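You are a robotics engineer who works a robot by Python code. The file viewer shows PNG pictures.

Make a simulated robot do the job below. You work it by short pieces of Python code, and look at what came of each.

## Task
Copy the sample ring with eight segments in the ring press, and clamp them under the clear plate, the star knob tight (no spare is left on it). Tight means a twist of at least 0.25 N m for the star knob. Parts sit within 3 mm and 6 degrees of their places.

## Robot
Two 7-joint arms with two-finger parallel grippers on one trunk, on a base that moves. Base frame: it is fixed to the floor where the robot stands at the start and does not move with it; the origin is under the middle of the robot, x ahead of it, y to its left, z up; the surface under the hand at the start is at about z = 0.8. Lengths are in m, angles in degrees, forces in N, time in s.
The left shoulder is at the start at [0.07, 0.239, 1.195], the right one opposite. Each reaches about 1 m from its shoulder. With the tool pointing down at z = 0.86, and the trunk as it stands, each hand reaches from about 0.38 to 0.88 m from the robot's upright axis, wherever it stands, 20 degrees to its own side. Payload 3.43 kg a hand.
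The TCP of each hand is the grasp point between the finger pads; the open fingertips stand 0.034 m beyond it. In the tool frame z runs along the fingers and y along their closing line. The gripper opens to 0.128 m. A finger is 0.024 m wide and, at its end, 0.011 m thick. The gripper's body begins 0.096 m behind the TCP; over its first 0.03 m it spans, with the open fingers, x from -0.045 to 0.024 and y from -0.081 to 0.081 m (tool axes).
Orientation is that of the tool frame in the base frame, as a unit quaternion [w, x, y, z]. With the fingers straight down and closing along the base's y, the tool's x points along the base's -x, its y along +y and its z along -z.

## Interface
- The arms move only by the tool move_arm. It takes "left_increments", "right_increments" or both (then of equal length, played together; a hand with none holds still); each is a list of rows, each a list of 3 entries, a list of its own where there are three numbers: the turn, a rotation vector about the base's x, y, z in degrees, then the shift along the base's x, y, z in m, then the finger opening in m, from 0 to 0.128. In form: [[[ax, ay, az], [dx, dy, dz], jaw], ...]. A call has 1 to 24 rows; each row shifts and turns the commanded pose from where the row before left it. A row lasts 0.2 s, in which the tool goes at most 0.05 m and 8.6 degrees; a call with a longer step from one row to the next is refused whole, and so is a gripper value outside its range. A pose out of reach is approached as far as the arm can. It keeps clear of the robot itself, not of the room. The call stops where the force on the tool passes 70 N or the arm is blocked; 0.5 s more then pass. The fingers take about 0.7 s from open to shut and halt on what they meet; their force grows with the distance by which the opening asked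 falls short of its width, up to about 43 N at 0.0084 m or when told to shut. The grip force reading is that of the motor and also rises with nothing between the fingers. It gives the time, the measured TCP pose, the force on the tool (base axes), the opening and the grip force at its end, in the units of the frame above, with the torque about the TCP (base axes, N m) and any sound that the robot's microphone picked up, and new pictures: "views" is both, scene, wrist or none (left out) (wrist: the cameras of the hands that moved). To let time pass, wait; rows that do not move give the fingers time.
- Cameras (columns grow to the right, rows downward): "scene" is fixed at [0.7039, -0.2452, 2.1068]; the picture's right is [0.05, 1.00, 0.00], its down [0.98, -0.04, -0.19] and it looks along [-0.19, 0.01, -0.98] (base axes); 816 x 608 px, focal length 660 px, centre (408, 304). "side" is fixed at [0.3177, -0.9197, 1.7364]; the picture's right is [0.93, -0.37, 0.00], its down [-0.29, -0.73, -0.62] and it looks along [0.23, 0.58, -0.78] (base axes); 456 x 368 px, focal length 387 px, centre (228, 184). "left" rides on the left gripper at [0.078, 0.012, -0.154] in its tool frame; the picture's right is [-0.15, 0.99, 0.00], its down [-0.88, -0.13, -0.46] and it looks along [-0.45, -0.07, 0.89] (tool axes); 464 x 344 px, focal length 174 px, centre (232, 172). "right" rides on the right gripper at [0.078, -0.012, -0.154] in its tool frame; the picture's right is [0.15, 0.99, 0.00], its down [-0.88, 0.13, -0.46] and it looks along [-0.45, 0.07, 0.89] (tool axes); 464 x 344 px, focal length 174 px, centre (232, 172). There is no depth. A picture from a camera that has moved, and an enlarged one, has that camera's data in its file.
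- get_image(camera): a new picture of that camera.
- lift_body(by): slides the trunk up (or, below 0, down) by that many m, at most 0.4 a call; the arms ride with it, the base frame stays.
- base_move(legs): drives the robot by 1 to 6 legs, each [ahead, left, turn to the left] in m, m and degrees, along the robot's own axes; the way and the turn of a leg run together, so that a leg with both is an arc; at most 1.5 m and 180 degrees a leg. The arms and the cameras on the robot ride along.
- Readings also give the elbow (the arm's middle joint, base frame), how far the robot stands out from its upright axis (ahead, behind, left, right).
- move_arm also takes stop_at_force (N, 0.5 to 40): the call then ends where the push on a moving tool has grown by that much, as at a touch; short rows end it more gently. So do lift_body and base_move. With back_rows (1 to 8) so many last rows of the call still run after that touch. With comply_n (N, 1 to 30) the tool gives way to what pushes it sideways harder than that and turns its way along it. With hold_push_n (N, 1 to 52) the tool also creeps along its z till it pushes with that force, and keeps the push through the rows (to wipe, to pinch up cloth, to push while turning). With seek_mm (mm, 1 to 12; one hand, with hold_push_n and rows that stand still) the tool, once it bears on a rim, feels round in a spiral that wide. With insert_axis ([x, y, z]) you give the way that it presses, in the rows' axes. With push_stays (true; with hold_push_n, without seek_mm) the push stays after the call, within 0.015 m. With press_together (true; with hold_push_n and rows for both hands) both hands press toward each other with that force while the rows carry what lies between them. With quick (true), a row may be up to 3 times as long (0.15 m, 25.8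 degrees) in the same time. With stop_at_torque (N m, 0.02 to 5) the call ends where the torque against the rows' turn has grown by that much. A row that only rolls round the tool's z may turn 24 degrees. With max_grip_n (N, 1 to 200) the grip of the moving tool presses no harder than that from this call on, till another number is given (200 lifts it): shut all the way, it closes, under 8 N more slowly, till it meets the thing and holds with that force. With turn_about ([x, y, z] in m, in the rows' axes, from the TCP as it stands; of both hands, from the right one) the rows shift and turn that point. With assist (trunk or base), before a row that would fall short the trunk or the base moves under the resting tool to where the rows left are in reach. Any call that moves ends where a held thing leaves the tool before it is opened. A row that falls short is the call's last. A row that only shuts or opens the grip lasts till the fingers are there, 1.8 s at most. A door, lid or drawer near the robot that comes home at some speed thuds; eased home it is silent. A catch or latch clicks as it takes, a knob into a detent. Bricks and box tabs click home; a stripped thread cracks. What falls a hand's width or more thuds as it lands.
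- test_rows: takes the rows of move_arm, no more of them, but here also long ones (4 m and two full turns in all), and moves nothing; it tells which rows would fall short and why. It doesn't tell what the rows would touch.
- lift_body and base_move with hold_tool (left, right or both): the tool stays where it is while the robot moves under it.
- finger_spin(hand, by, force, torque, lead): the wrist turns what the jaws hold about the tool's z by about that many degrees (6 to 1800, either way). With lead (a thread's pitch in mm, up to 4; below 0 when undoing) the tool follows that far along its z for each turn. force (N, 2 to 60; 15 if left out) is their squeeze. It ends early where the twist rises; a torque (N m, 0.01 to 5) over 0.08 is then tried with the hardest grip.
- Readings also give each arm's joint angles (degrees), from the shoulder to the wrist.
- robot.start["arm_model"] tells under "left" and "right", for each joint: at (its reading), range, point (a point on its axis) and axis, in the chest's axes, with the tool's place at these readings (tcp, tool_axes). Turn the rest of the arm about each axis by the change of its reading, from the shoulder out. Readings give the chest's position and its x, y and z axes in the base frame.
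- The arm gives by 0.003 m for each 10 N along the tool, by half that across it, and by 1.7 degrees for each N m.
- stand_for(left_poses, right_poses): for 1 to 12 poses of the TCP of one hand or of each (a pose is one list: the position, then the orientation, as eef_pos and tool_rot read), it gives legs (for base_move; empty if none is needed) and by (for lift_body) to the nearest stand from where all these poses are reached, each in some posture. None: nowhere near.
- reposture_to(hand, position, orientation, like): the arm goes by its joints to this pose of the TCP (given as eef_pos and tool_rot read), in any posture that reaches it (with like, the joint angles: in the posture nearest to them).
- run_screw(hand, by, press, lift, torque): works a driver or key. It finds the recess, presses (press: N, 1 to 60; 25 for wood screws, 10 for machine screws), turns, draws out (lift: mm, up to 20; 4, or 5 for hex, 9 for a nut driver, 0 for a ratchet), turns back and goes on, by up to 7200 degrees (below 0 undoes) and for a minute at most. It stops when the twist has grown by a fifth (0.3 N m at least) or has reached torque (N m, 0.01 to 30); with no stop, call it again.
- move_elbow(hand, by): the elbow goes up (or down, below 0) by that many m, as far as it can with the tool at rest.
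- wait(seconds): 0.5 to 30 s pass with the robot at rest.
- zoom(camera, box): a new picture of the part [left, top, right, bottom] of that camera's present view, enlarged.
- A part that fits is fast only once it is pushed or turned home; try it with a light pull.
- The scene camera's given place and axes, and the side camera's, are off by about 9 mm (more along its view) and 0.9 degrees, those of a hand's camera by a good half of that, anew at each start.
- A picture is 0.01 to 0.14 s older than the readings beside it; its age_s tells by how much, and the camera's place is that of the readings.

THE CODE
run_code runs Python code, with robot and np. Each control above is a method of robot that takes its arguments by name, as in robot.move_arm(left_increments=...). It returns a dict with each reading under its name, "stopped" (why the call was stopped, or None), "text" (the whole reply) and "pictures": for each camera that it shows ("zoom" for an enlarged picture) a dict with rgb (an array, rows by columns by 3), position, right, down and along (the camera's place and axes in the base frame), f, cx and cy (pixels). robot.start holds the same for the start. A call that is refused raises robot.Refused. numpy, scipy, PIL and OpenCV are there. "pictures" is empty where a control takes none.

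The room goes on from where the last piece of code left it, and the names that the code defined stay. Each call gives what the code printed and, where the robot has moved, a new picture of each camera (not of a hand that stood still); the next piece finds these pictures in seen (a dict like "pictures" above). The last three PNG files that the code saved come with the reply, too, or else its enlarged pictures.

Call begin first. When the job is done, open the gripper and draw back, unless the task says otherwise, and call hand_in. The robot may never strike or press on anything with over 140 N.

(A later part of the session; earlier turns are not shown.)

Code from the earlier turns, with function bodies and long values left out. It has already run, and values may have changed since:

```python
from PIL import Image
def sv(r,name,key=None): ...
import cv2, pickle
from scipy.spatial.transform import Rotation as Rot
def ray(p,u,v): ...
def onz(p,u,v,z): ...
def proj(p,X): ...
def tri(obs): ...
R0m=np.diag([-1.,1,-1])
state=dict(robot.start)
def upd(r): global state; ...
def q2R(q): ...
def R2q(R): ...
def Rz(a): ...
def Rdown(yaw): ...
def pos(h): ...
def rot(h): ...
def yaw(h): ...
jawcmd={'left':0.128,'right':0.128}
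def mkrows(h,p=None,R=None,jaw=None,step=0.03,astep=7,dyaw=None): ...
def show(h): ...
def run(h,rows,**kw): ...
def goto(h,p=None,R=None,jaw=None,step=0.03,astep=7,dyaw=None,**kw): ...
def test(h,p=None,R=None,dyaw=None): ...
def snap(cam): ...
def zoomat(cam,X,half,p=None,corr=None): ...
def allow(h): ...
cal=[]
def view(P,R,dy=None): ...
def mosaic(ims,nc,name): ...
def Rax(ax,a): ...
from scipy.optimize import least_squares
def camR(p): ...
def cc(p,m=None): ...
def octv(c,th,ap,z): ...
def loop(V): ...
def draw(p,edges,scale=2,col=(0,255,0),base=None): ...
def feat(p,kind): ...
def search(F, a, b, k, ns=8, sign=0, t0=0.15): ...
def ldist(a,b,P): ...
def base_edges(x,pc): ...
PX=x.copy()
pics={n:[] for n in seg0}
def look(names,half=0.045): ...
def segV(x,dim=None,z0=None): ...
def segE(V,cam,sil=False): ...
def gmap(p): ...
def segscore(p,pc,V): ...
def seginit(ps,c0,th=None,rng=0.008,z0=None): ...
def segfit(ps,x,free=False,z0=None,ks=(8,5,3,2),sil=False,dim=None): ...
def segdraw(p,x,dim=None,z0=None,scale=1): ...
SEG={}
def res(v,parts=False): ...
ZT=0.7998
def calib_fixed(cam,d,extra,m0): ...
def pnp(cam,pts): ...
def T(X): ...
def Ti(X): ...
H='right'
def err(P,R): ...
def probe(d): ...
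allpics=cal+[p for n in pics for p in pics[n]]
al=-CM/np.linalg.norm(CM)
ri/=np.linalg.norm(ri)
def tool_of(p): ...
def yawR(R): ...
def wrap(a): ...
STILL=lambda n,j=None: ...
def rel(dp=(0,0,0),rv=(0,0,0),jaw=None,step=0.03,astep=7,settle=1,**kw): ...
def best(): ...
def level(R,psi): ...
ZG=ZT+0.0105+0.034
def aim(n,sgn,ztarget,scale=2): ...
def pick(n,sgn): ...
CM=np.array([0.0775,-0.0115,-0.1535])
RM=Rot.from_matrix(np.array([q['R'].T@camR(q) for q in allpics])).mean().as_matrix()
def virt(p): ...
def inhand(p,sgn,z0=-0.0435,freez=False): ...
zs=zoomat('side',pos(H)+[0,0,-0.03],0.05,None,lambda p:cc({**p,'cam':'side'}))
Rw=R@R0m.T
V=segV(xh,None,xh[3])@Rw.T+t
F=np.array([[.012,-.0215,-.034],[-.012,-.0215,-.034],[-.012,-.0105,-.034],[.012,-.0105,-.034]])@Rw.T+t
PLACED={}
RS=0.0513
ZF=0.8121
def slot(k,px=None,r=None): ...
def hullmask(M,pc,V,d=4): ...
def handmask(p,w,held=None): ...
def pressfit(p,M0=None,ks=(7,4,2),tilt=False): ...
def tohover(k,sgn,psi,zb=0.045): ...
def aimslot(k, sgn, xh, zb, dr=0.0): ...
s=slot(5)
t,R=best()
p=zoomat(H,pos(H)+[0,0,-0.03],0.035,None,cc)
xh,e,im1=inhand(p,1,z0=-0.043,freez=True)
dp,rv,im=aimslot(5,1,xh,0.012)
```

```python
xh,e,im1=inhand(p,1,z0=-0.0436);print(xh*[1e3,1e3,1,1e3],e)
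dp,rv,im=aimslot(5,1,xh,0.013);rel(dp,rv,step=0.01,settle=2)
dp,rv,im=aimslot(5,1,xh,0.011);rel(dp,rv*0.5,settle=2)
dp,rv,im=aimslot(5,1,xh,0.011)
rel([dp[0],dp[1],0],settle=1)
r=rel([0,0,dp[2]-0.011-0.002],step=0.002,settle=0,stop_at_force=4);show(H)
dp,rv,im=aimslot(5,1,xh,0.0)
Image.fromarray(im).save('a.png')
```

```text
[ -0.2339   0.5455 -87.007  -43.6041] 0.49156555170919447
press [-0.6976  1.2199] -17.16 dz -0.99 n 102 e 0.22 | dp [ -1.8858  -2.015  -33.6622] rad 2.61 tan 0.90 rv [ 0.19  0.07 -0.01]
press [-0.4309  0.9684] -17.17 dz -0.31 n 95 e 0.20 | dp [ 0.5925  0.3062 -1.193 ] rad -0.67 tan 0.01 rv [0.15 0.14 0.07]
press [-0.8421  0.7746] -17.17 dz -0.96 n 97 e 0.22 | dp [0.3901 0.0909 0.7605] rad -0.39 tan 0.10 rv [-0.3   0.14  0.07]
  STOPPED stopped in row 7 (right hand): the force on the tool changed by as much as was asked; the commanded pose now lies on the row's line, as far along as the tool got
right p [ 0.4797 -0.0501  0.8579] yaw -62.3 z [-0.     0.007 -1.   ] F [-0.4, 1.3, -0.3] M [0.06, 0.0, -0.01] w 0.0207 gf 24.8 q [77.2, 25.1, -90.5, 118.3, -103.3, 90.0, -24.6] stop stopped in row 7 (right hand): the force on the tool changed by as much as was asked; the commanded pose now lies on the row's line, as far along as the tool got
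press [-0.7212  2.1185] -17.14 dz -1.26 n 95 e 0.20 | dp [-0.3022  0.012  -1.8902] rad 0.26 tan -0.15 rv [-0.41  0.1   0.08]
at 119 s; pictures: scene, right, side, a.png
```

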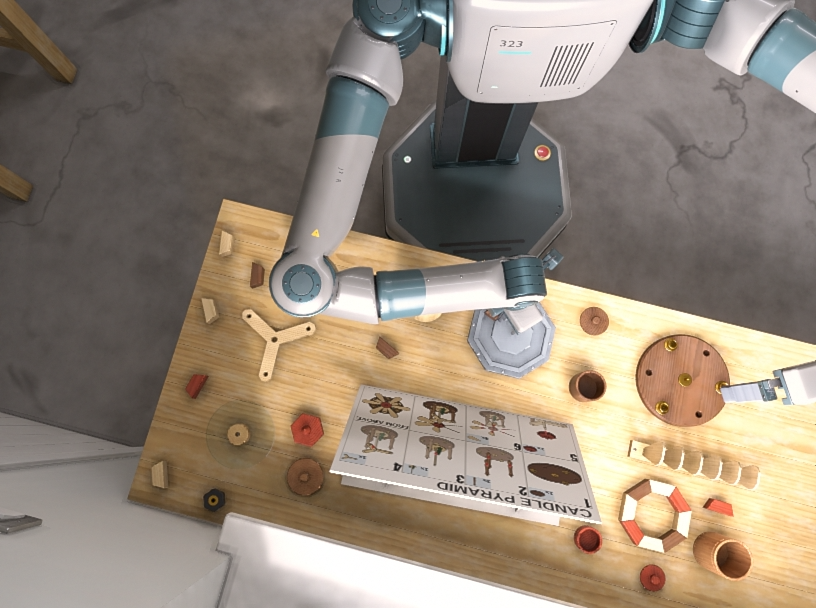

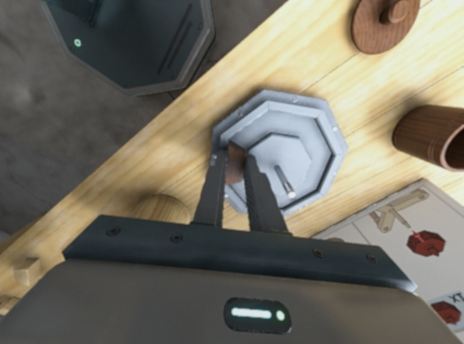

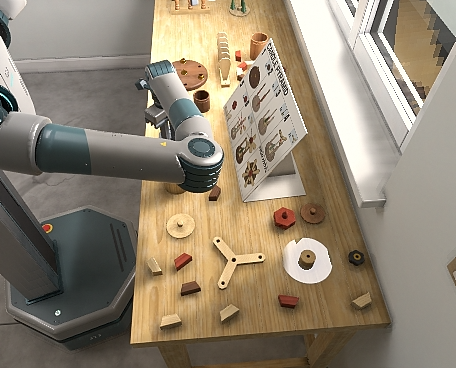

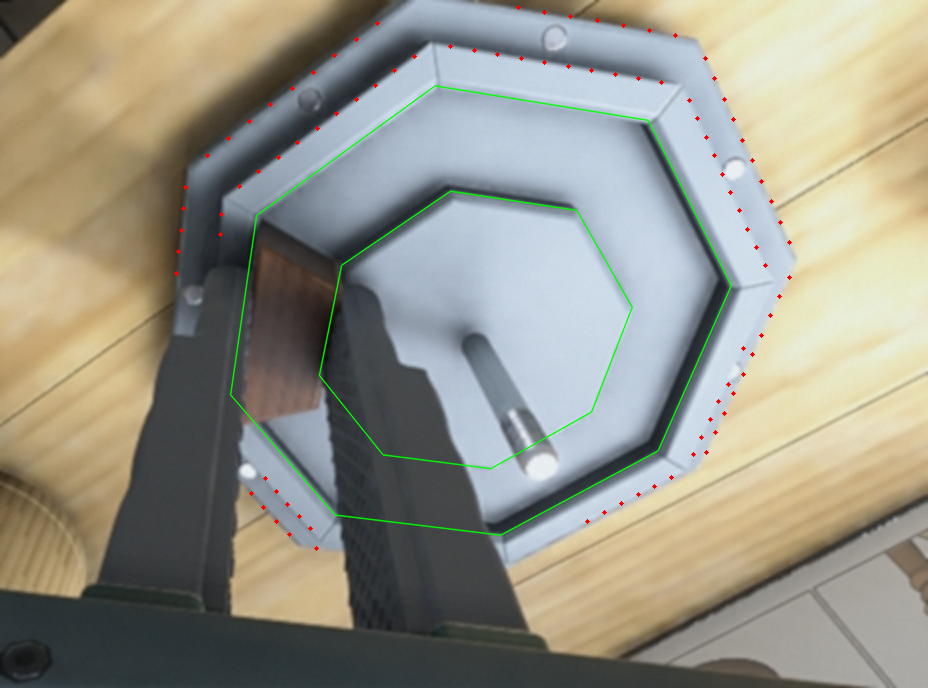

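```python
def check(ps,ks=None):
    out=[]
    for p in ps:
        x,n,e,im=pressfit(p,handmask(p,state[H+'_grip_width']) if p['cam']==H else None)
        pc=cc(p);im=cv2.resize(p['rgb'],None,fx=2 if p['cam']==H else 1,fy=2 if p['cam']==H else 1,interpolation=cv2.INTER_CUBIC);sc_=2 if p['cam']==H else 1
        for k in (ks or PLACED):
            s=slot(k,x);xx,ee=topfit(p,s,ZF+x[3]);a=np.radians(s[2]);d=(xx[:2]-s[:2])*1e3
            print(p['cam'],'slot',k,PLACED[k],'rad %.2f tan %.2f yaw %.2f e %.2f'%(d@[np.cos(a),np.sin(a)],d@[-np.sin(a),np.cos(a)],xx[2]-s[2],ee))
            im=draw(pc,loop(segV(xx,None,ZF+x[3])[:4]),sc_,base=im)
        out.append(im)
    return out
def topfit(p,x,z0,ks=(4,3,2)):
    pc=cc(p);x=np.array(x,float)
    for k in ks:
        U=proj(pc,segV(x,None,z0));O=[]
        for i in range(4):
            j=(i+1)%4;o=search(feat(p,'rgb'),U[i],U[j],k,ns=6)
            if o: O.append((i,j,np.array([a[0] for a in o])))
        s=least_squares(lambda v:np.concatenate([ldist(U[i],U[j],P) for U in [proj(pc,segV(v,None,z0))] for i,j,P in O]),x,loss='cauchy',x_scale=[.001,.001,1]);x=s.x
    return x,np.median(abs(s.fun))
def release():
    rel(jaw=0.031,settle=3);rel([0,0,0.02],step=0.007,settle=0);rel([0,0,0.07],step=0.025,settle=0);rel(jaw=0.10,settle=3)
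release();PLACED[5]='B2';show(H)
p=zoomat(H,np.r_[PX[:2],0.82],0.095,None,cc)
Image.fromarray(check([p])[0]).save('a.png');Image.fromarray(cv2.resize(p['rgb'],None,fx=2,fy=2,interpolation=cv2.INTER_CUBIC)).save('b.png')
```

```text
right p [ 0.4794 -0.0499  0.9468] yaw -62.3 z [-0.001  0.005 -1.   ] F [0.2, 0.0, 0.2] M [0.01, -0.01, -0.06] w 0.0998 gf 0.0 q [84.6, 24.7, -84.4, 120.1, -92.8, 95.1, -22.9] stop None
right slot 5 B2 rad -0.65 tan 1.26 yaw 0.21 e 0.38
at 124 s; pictures: scene, right, side, a.png, b.png
```

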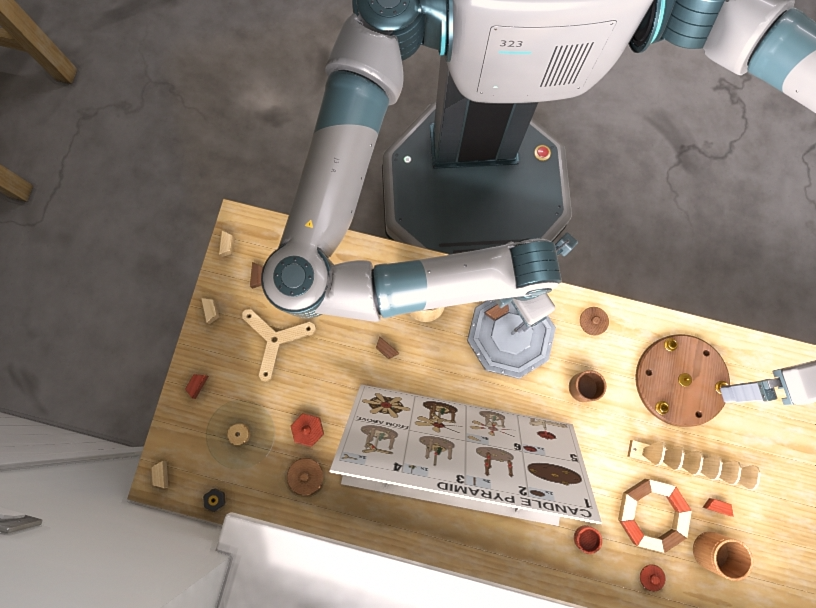

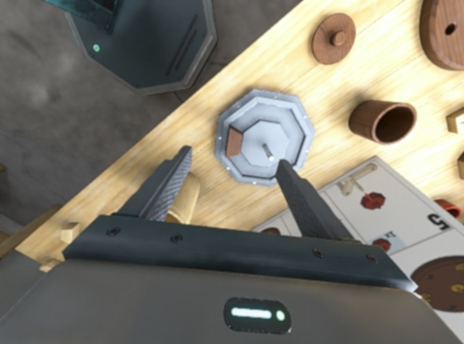

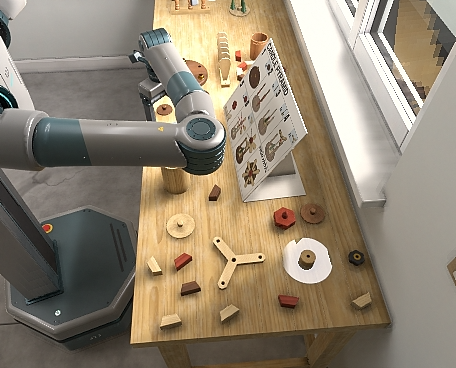

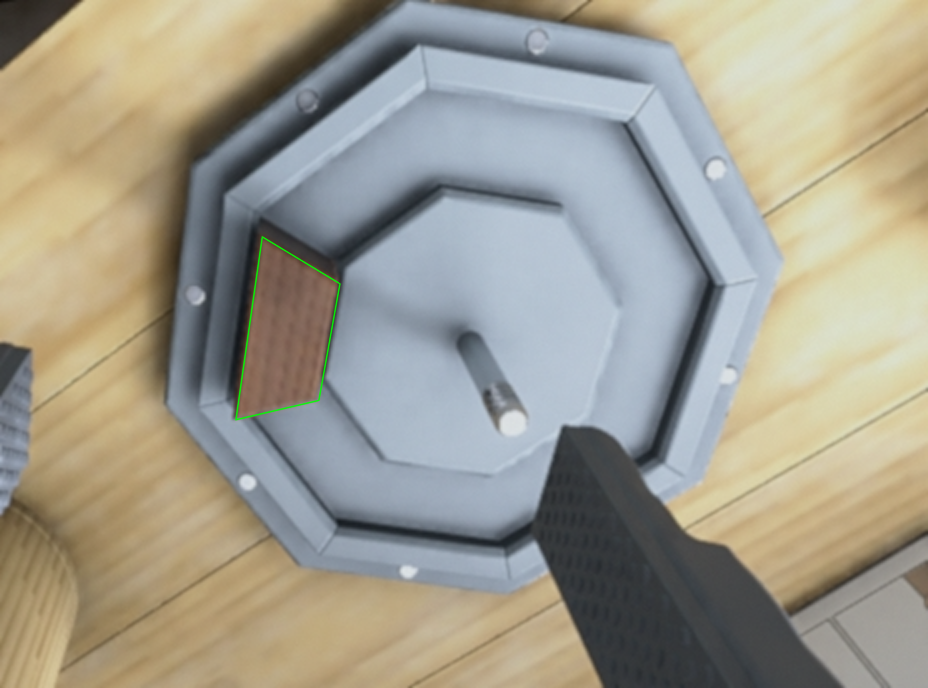

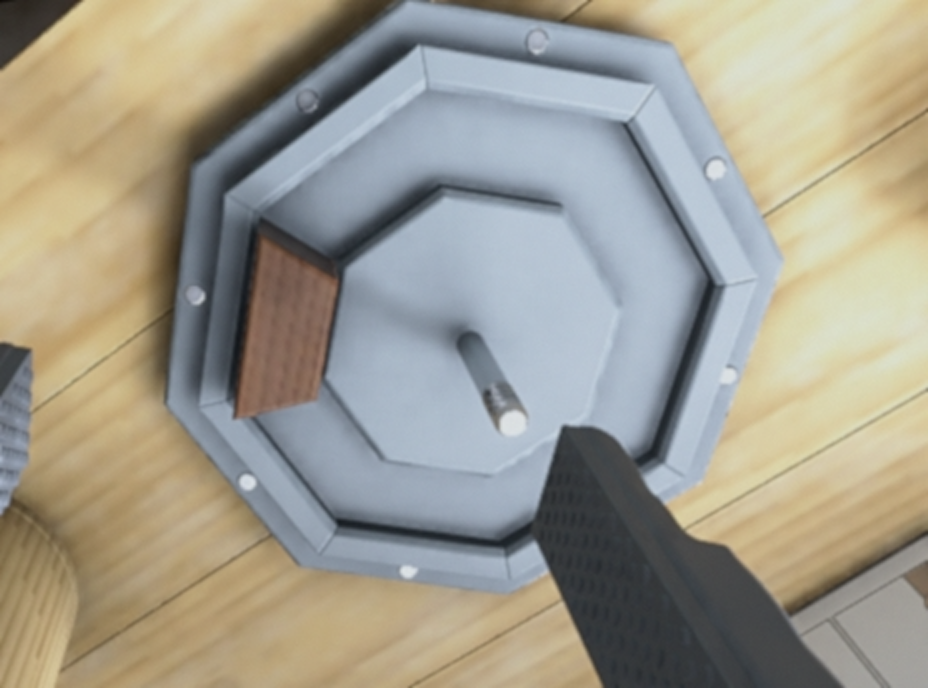

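```python
def over(n,psi,z=0.90,cur=None):
    t,R=best()
    if t[2]<1.0: rel([0,0,1.01-t[2]],settle=0)
    t,R=best();y0=yawR(R) if cur is None else cur
    rel(np.r_[SEG[n][:2]-t[:2],0],[0,0,psi-y0],jaw=0.05,step=0.035,astep=8)
    t,R=best();rel(np.r_[SEG[n][:2]-t[:2],z-t[2]],level(R,psi),step=0.025,settle=2);show(H)
def scenecheck(name='a.png'):
    z=sv(robot.zoom(camera='scene',box=[444,283,580,385]),'raw.png');z=dict(z);z['cam']='scene'
    Image.fromarray(check([z])[0]).save(name);return z
over('L1',-7.1)
z=scenecheck()
```

```text
right p [ 0.3101 -0.5918  0.9   ] yaw -7.2 z [-0.002  0.002 -1.   ] F [0.0, 0.8, -0.3] M [-0.04, 0.03, 0.0] w 0.0498 gf 0.1 q [73.0, 106.3, -86.4, 123.6, -93.2, 76.6, -155.0] stop None
scene slot 5 B2 rad -0.09 tan 0.51 yaw 0.67 e 0.29
at 132 s; pictures: scene, right, side, raw.png, a.png
```

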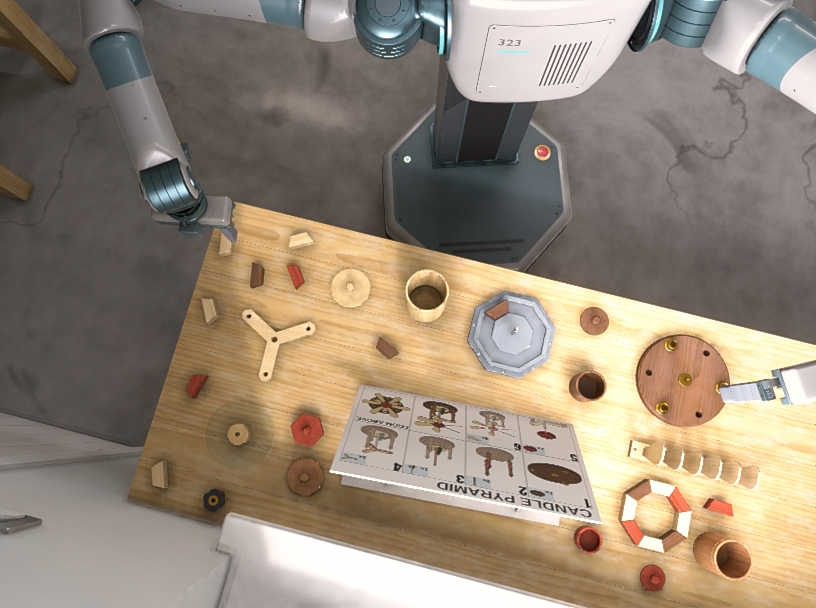

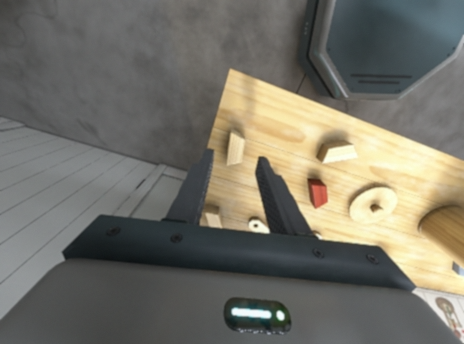

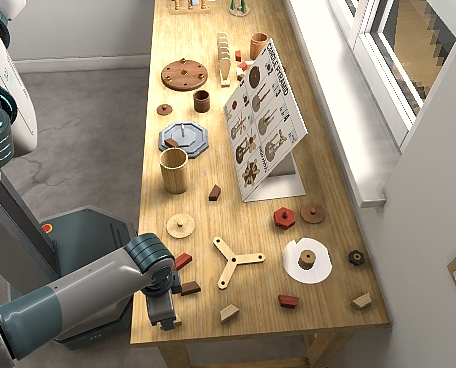

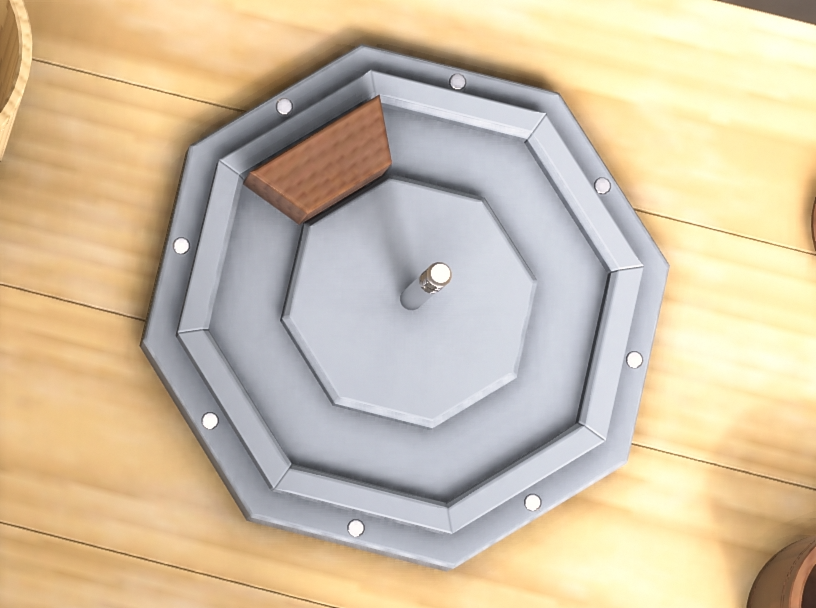

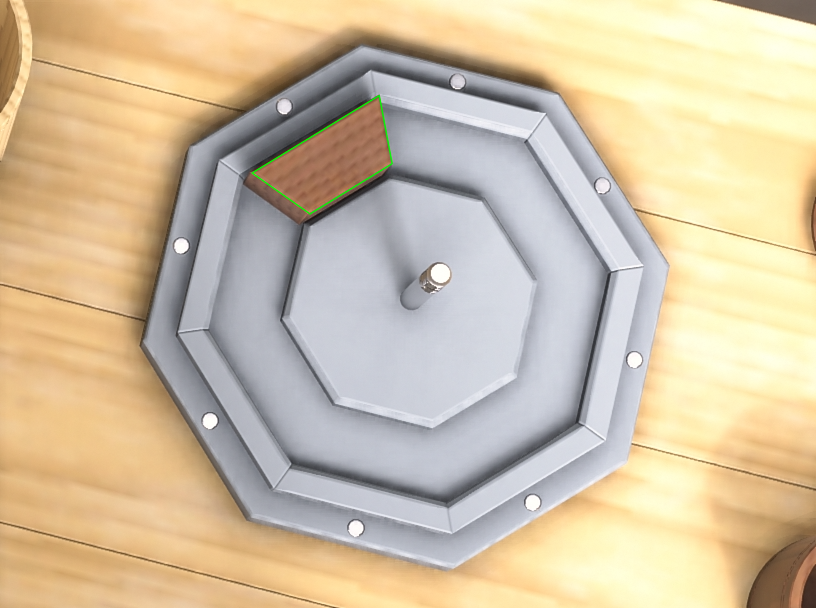

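```python
ZG=ZT+0.0118+0.034
def inhand(p,sgn,z0):
    pv=virt(p);pc=cc(pv);x=np.array([0,-0.0001,-90.*sgn,z0])
    for k in (12,6,4,3):
        V=segV(x,None,z0);U=proj(pc,V);O=[]
        for i,j in segE(V,pc['position']):
            if (i,j) not in((1,2),(3,0),(5,6),(7,4)): continue
            for P,g,t in search(feat(pv,'rgb'),U[i],U[j],k,ns=8,t0=0.2): O.append((i,j,P,min(1,g/15)))
        f=lambda v:np.array([ldist(U[i],U[j],P)*w for U in [proj(pc,segV(np.r_[v,x[1:3]],None,z0))] for i,j,P,w in O])
        s=least_squares(f,x[:1],loss='soft_l1',x_scale=[.001]);x[0]=s.x[0]
    print('inhand',x*[1e3,1e3,1,1e3],{(i,j):round(float(np.median([r for o,r in zip(O,s.fun) if o[:2]==(i,j)])),1) for i,j in set(o[:2] for o in O)})
    return x,segdraw(pv,x,None,z0,2)
def pick(n,sgn):
    dp,rv,im=aim(n,sgn,ZG+0.022);rel(dp,rv,jaw=0.042,step=0.012,settle=2)
    dp,rv,im0=aim(n,sgn,ZG);z1=best()[0][2]+dp[2];r=rel(dp,rv*0.5,step=0.006,stop_at_force=6,settle=2)
    if r['stopped']: raise RuntimeError('touch on the way down')
    z2=best()[0][2]
    rel(jaw=0.0,settle=3,max_grip_n=25);show(H);z3=best()[0][2]
    rel([0,0,0.05],step=0.012,settle=2);z4=best()[0][2]-0.05;print('z',z1,z2,z3,z4)
    assert 0.019<state[H+'_grip_width']<0.023
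    p=zoomat(H,pos(H)+[0,0,-0.03],0.035,None,cc)
    xh,im=inhand(p,sgn,ZT-np.mean([z1,z2,z3,z4]))
    mosaic([im0,im],2,'a.png')
    return xh
def carry(k,sgn,psi,cur=None):
    t,R=best();rel([0,0,1.02-t[2]],settle=0)
    s=slot(k);t,R=best();rel(np.r_[s[:2]-t[:2],0],[0,0,psi-(yawR(R) if cur is None else cur)],step=0.035,astep=8,settle=2)
    t,R=best();rel(np.r_[s[:2]-t[:2],0.905-t[2]],level(R,psi),step=0.02,settle=2);show(H)
def place(k,sgn,xh):
    dp,rv,im=aimslot(k,sgn,xh,0.027,0.002);rel(dp,rv,step=0.01,settle=2)
    dp,rv,im=aimslot(k,sgn,xh,0.027,0.002);rel([dp[0],dp[1],0],rv*0.5,settle=1)
    r=rel([0,0,dp[2]-0.0155],step=0.004,settle=2,stop_at_force=4)
    if r['stopped']: show(H);raise RuntimeError('early touch')
    dp,rv,im=aimslot(k,sgn,xh,0.011,0.0002);rel(dp,settle=2,step=0.001)
    dp,rv,im=aimslot(k,sgn,xh,0.011,0.0002);rel([dp[0]*0.7,dp[1]*0.7,0],settle=1);show(H)
    r=rel([0,0,dp[2]-0.011-0.0025],step=0.002,settle=1,stop_at_force=4);show(H)
    dp,rv,im=aimslot(k,sgn,xh,0.0)
    Image.fromarray(im).save('b.png')
    return dp
xh=pick('L1',1)
```

```text
aim L1 [  0.3094  -0.5893 264.3304] e 0.36 dp [  0.0879   2.2871 -32.2808] rv [-0.0957 -0.1285  1.4535]
aim L1 [  0.31    -0.5882 264.3179] e 0.42 dp [ -0.5569  -1.1773 -23.7614] rv [-0.0601  0.1133 -0.1686]
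right p [ 0.3122 -0.5888  0.8456] yaw -5.8 z [-0.002 -0.006 -1.   ] F [0.1, 0.2, 0.6] M [0.0, -0.03, 0.0] w 0.0204 gf 24.6 q [68.6, 103.4, -92.1, 122.1, -98.7, 68.0, -153.8] stop None
z 0.8456 0.8457467095127824 0.8453230444083031 0.8459343983045481
inhand [ -1.4767  -0.1    -90.     -45.851 ] {(7, 4): 1.5, (1, 2): 1.1, (3, 0): -0.0}
at 138 s; pictures: scene, right, side, a.png
```

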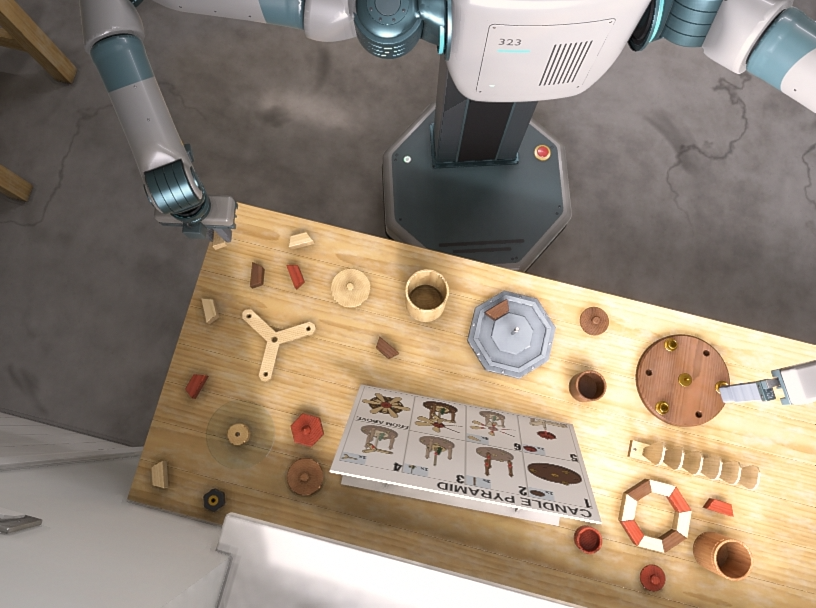

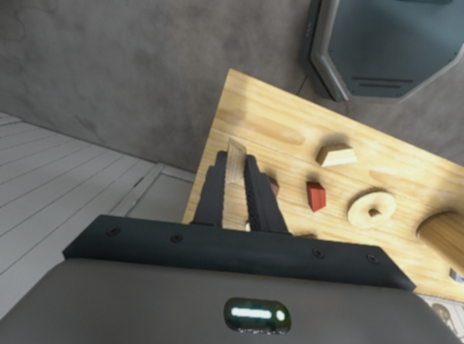

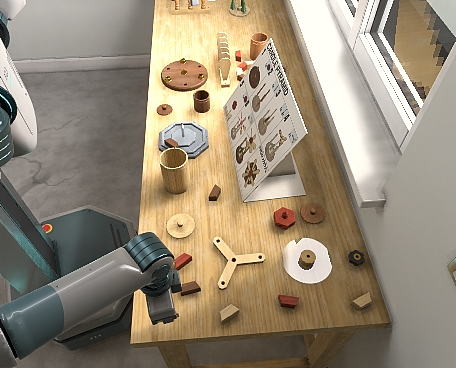

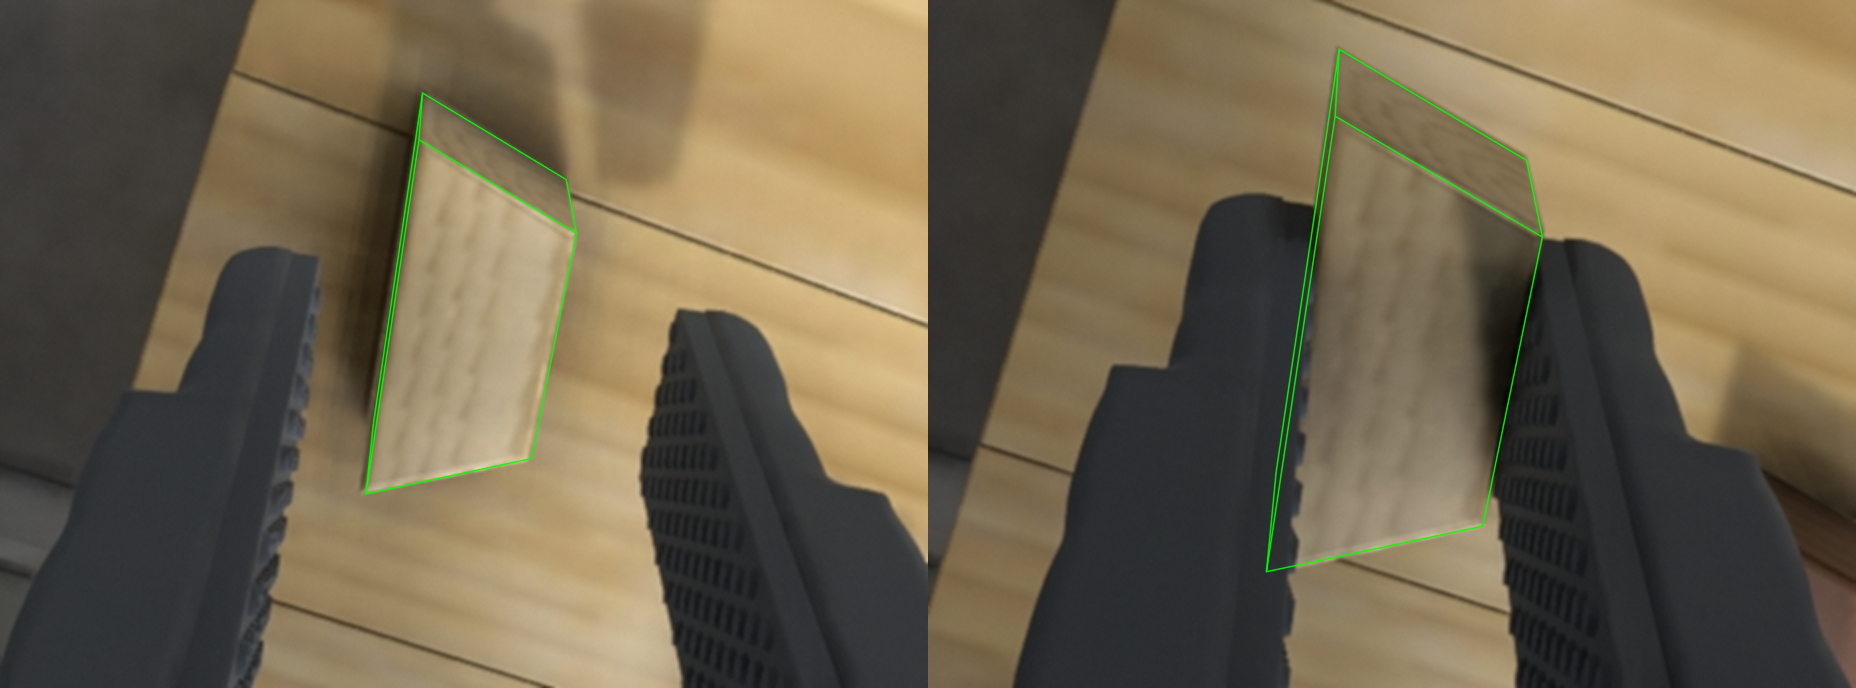

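```python
carry(6,1,-17.2)
dp=place(6,1,xh)
```

```text
right p [ 0.5111 -0.0761  0.9051] yaw -17.5 z [ 0.001 -0.004 -1.   ] F [0.0, -0.1, 0.2] M [0.0, -0.02, 0.02] w 0.0204 gf 24.3 q [79.4, 27.9, -85.1, 116.1, -98.8, 94.1, -75.0] stop None
press [-1.6062  0.8512] -17.15 dz -0.18 n 107 e 0.28 | dp [  0.7236  -1.9919 -21.6595] rad 1.69 tan 1.28 rv [0.07 0.01 0.34]
press [-1.1165  0.2853] -17.16 dz -1.29 n 98 e 0.34 | dp [0.1148 0.6009 0.4168] rad -0.61 tan -0.07 rv [ 0.16 -0.06 -0.11]
press [-1.4811  0.9913] -17.14 dz -1.06 n 96 e 0.30 | dp [ 0.0574  1.7186 -0.6672] rad -1.66 tan -0.45 rv [ 0.15 -0.05 -0.14]
press [-1.7616  1.1478] -17.16 dz -1.92 n 94 e 0.29 | dp [ 0.2384 -0.4692  0.0095] rad 0.38 tan 0.37 rv [ 0.14 -0.08 -0.09]
right p [ 0.5101 -0.0761  0.8689] yaw -16.9 z [-0.001 -0.004 -1.   ] F [-0.8, -0.6, 0.2] M [0.02, 0.0, 0.02] w 0.0204 gf 23.8 q [76.3, 27.8, -87.2, 114.7, -102.7, 91.9, -76.6] stop None
  STOPPED stopped in row 8 (right hand): the force on the tool changed by as much as was asked; the commanded pose now lies on the row's line, as far along as the tool got
right p [ 0.5109 -0.0772  0.8592] yaw -17.0 z [ 0.002 -0.    -1.   ] F [0.8, 1.1, -0.7] M [0.06, 0.01, -0.02] w 0.0204 gf 24.3 q [75.6, 27.9, -87.6, 114.3, -103.6, 91.2, -76.9] stop stopped in row 8 (right hand): the force on the tool changed by as much as was asked; the commanded pose now lies on the row's line, as far along as the tool got
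press [-0.0882  2.0253] -17.14 dz -1.34 n 98 e 0.26 | dp [-0.2906  0.2862 -1.8211] rad -0.19 tan -0.36 rv [-0.04 -0.05 -0.04]
at 153 s; pictures: scene, right, side, b.png
```

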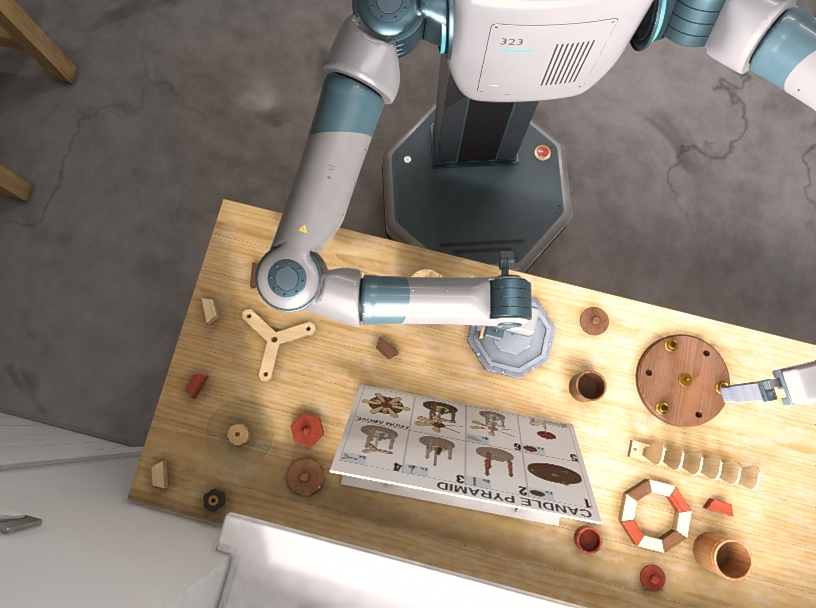

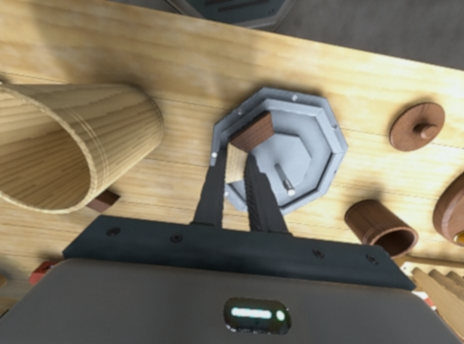

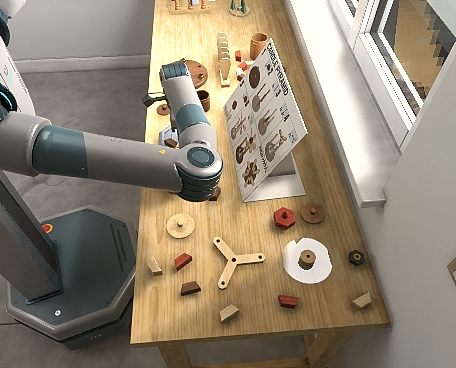

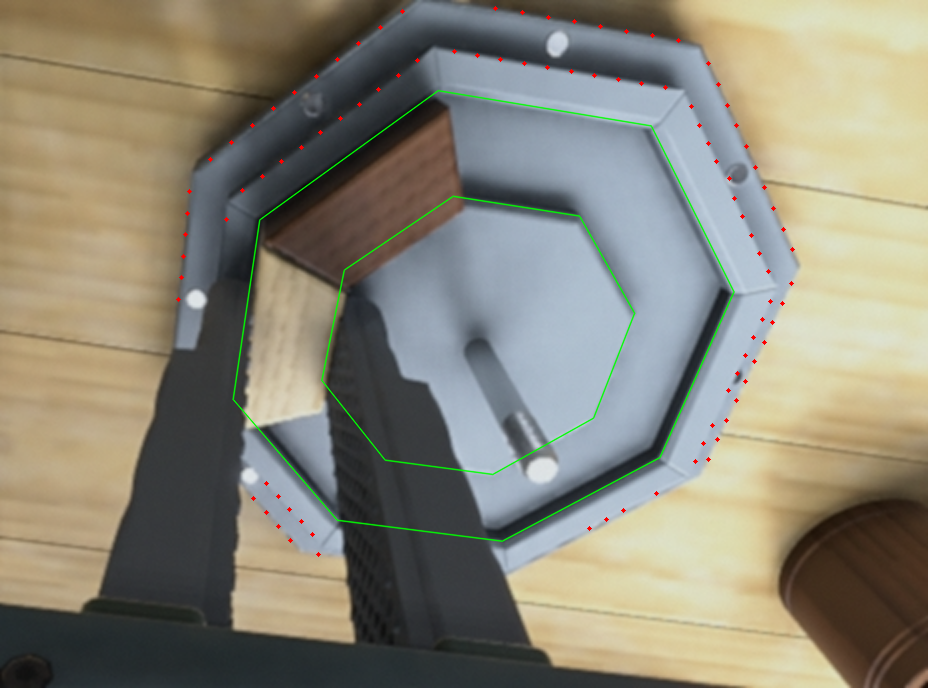

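```python
release();PLACED[6]='L1'
over('R1',-161.1)
z=scenecheck('c.png')
xh=pick('R1',-1)
```

```text
right p [ 0.387  -0.4487  0.8997] yaw -161.1 z [-0.002  0.002 -1.   ] F [0.5, 0.3, 0.0] M [0.0, -0.04, -0.02] w 0.0506 gf 0.0 q [71.5, 86.5, -82.1, 131.8, -97.9, 82.8, 26.8] stop None
scene slot 5 B2 rad -0.04 tan 0.27 yaw 0.83 e 0.48
scene slot 6 L1 rad -0.05 tan 0.57 yaw 0.65 e 0.31
aim R1 [  0.3881  -0.4498 289.0788] e 0.37 dp [  0.9388  -0.523  -31.6075] rv [-0.0646 -0.1127  0.1994]
aim R1 [  0.3868  -0.4499 289.0453] e 0.15 dp [  0.2301   1.4984 -21.8048] rv [-0.1082  0.0085 -0.5034]
right p [ 0.3866 -0.4496  0.8458] yaw -161.0 z [ 0.    -0.002 -1.   ] F [0.4, 0.3, 0.6] M [-0.02, 0.04, 0.02] w 0.0206 gf 24.7 q [65.5, 84.8, -85.3, 129.8, -104.8, 76.3, 27.7] stop None
z 0.8456 0.8454222091792818 0.844859833306954 0.8457188535334192
inhand [ -0.106   -0.1     90.     -45.6002] {(1, 2): 1.0, (5, 6): 0.2, (3, 0): 0.8}
at 172 s; pictures: scene, right, side, raw.png, c.png, a.png
```

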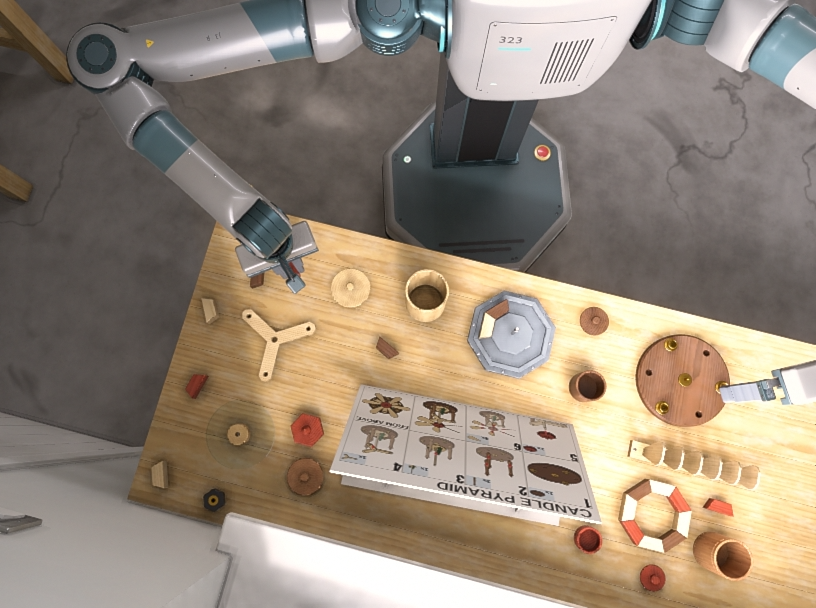

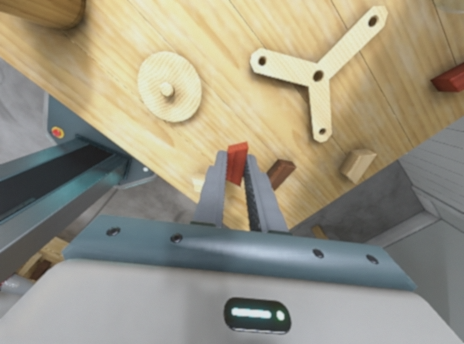

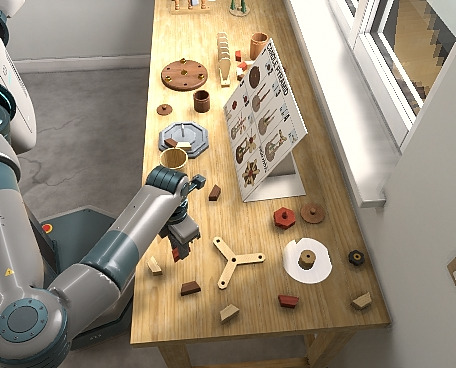

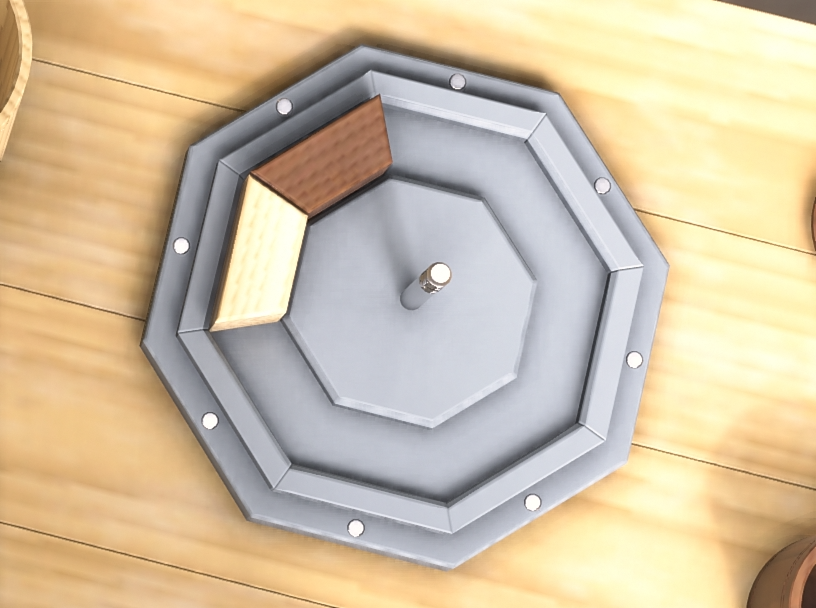

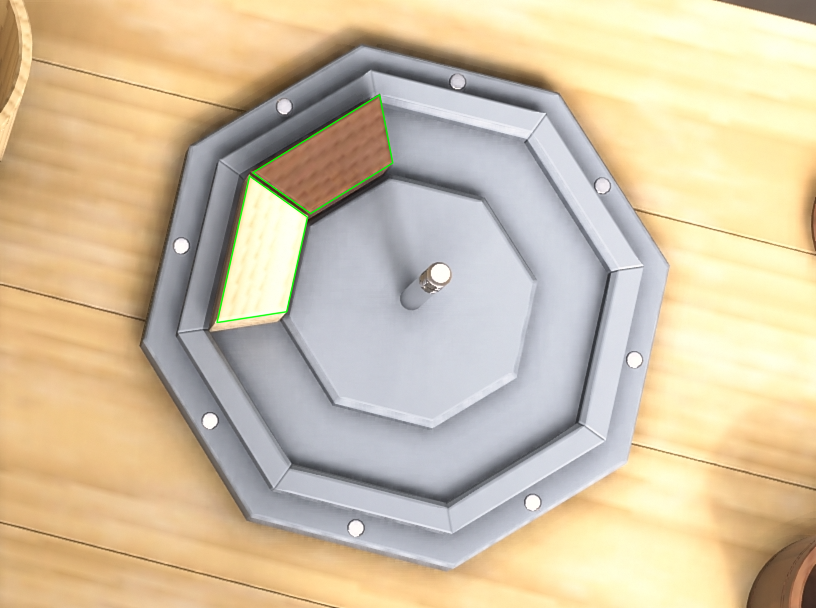

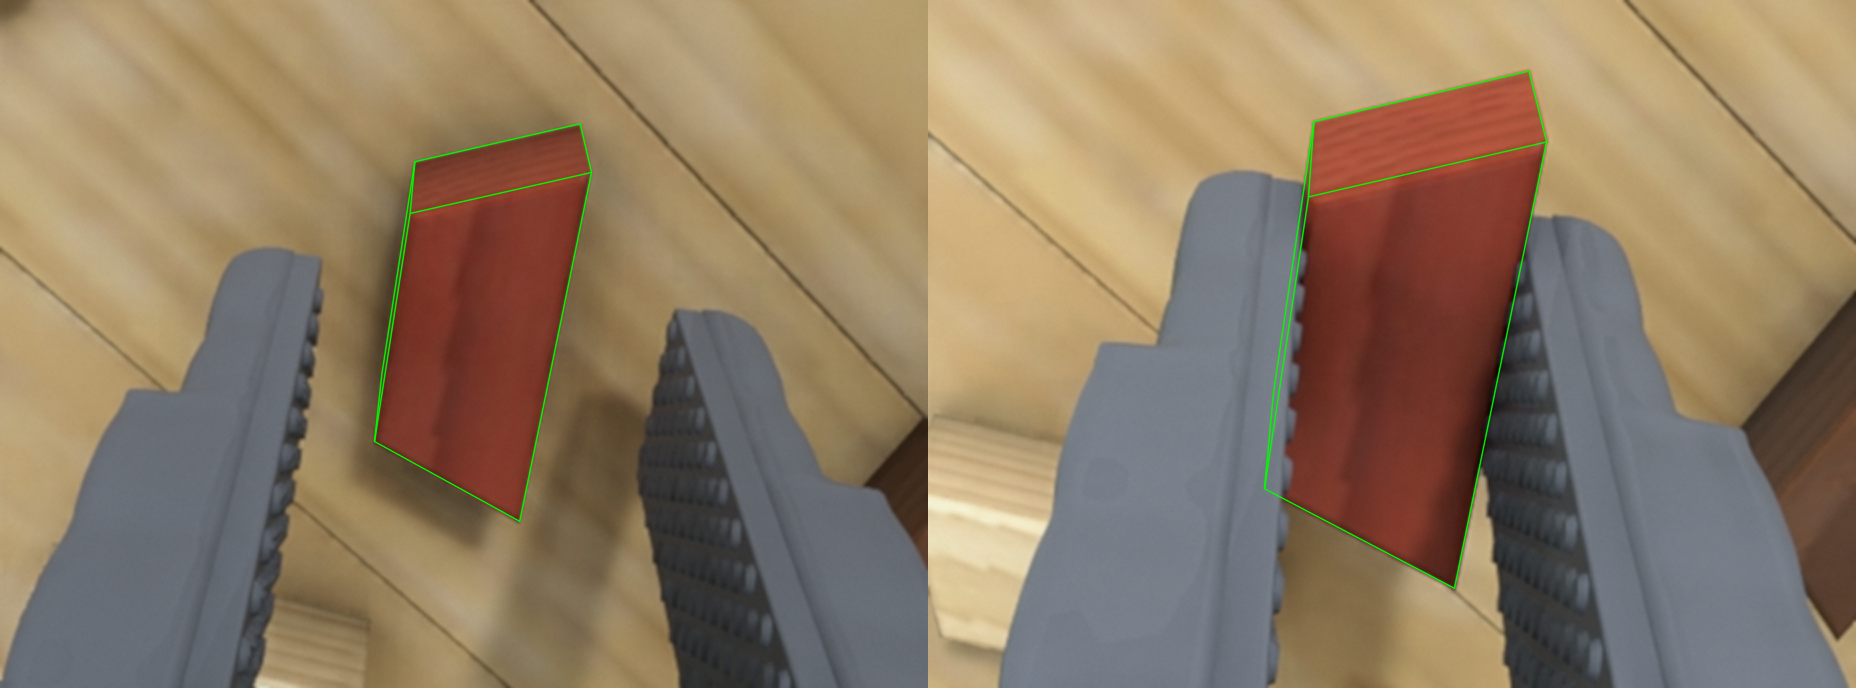

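```python
DT=0.0003;XB=0.0003;YB=-0.5
def aimslot(k,sgn,xh,zb,dr=0.0):
    p=zoomat(H,np.r_[PX[:2],0.815],0.10,None,cc)
    x,n,e,im=pressfit(p,handmask(p,state[H+'_grip_width'],xh))
    t,R=tool_of(p);Rw=R@R0m.T;cb_=Rw@np.array([xh[0]+XB,xh[1],xh[3]])+t
    s=slot(k,x,RS+dr);a=np.radians(s[2]);s[:2]+=DT*np.array([-np.sin(a),np.cos(a)]);rv=level(R,s[2]+sgn*90+YB)
    cb2=Rot.from_rotvec(rv,degrees=True).apply(cb_-t)+t
    dp=np.r_[s[:2]-cb2[:2],ZF+x[3]+zb-cb2[2]]
    print('press',(x[:2]-PX[:2])*1e3,'%.2f dz %.2f n %d e %.2f'%(x[2],x[3]*1e3,n,e),'| dz %.2f'%(dp[2]*1e3),'rad %.2f tan %.2f'%(1e3*(dp[0]*np.cos(a)+dp[1]*np.sin(a)),1e3*(-dp[0]*np.sin(a)+dp[1]*np.cos(a))),'rv',rv.round(2))
    assert n>40 and e<0.6 and np.linalg.norm(x[:2]-PX[:2])<0.006
    return dp,rv,im
carry(7,-1,-152.2)
dp=place(7,-1,xh)
```

```text
right p [ 0.548  -0.0744  0.9031] yaw -152.2 z [-0.002  0.001 -1.   ] F [-0.5, -1.1, -0.3] M [-0.01, 0.03, -0.01] w 0.0206 gf 24.9 q [80.6, 26.8, -86.6, 108.8, -98.5, 91.7, 53.8] stop None
press [0.4956 0.94  ] -17.15 dz -0.66 n 112 e 0.25 | dz -19.96 rad 2.24 tan 3.83 rv [-0.03  0.06 -0.55]
press [ 0.8971 -0.5214] -17.17 dz -0.20 n 110 e 0.20 | dz 0.69 rad -1.62 tan 0.00 rv [ 0.04 -0.16 -0.02]
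press [0.5331 0.1986] -17.28 dz 0.71 n 110 e 0.23 | dz -1.22 rad -0.92 tan -0.13 rv [ 0.07 -0.07  0.05]
press [1.0413 0.4061] -17.18 dz -1.33 n 110 e 0.19 | dz -0.19 rad -0.39 tan -0.32 rv [ 0.12 -0.07  0.01]
right p [ 0.5528 -0.0737  0.8694] yaw -152.7 z [-0.001 -0.002 -1.   ] F [-1.0, 0.6, 0.6] M [-0.01, -0.01, -0.03] w 0.0206 gf 25.0 q [79.1, 26.4, -89.4, 106.9, -100.7, 88.8, 53.3] stop None
  STOPPED stopped in row 5 (right hand): the force on the tool changed by as much as was asked; the commanded pose now lies on the row's line, as far along as the tool got
right p [ 0.5505 -0.0729  0.8649] yaw -152.6 z [-0.006  0.001 -1.   ] F [-1.4, 0.4, -0.2] M [-0.01, -0.06, 0.01] w 0.0206 gf 24.4 q [78.7, 26.4, -89.5, 106.9, -101.0, 88.5, 53.2] stop stopped in row 5 (right hand): the force on the tool changed by as much as was asked; the commanded pose now lies on the row's line, as far along as the tool got
press [1.6831 0.9199] -17.19 dz -1.08 n 110 e 0.19 | dz -7.28 rad -0.06 tan 0.15 rv [-0.05 -0.21 -0.07]
at 185 s; pictures: scene, right, side, b.png
```

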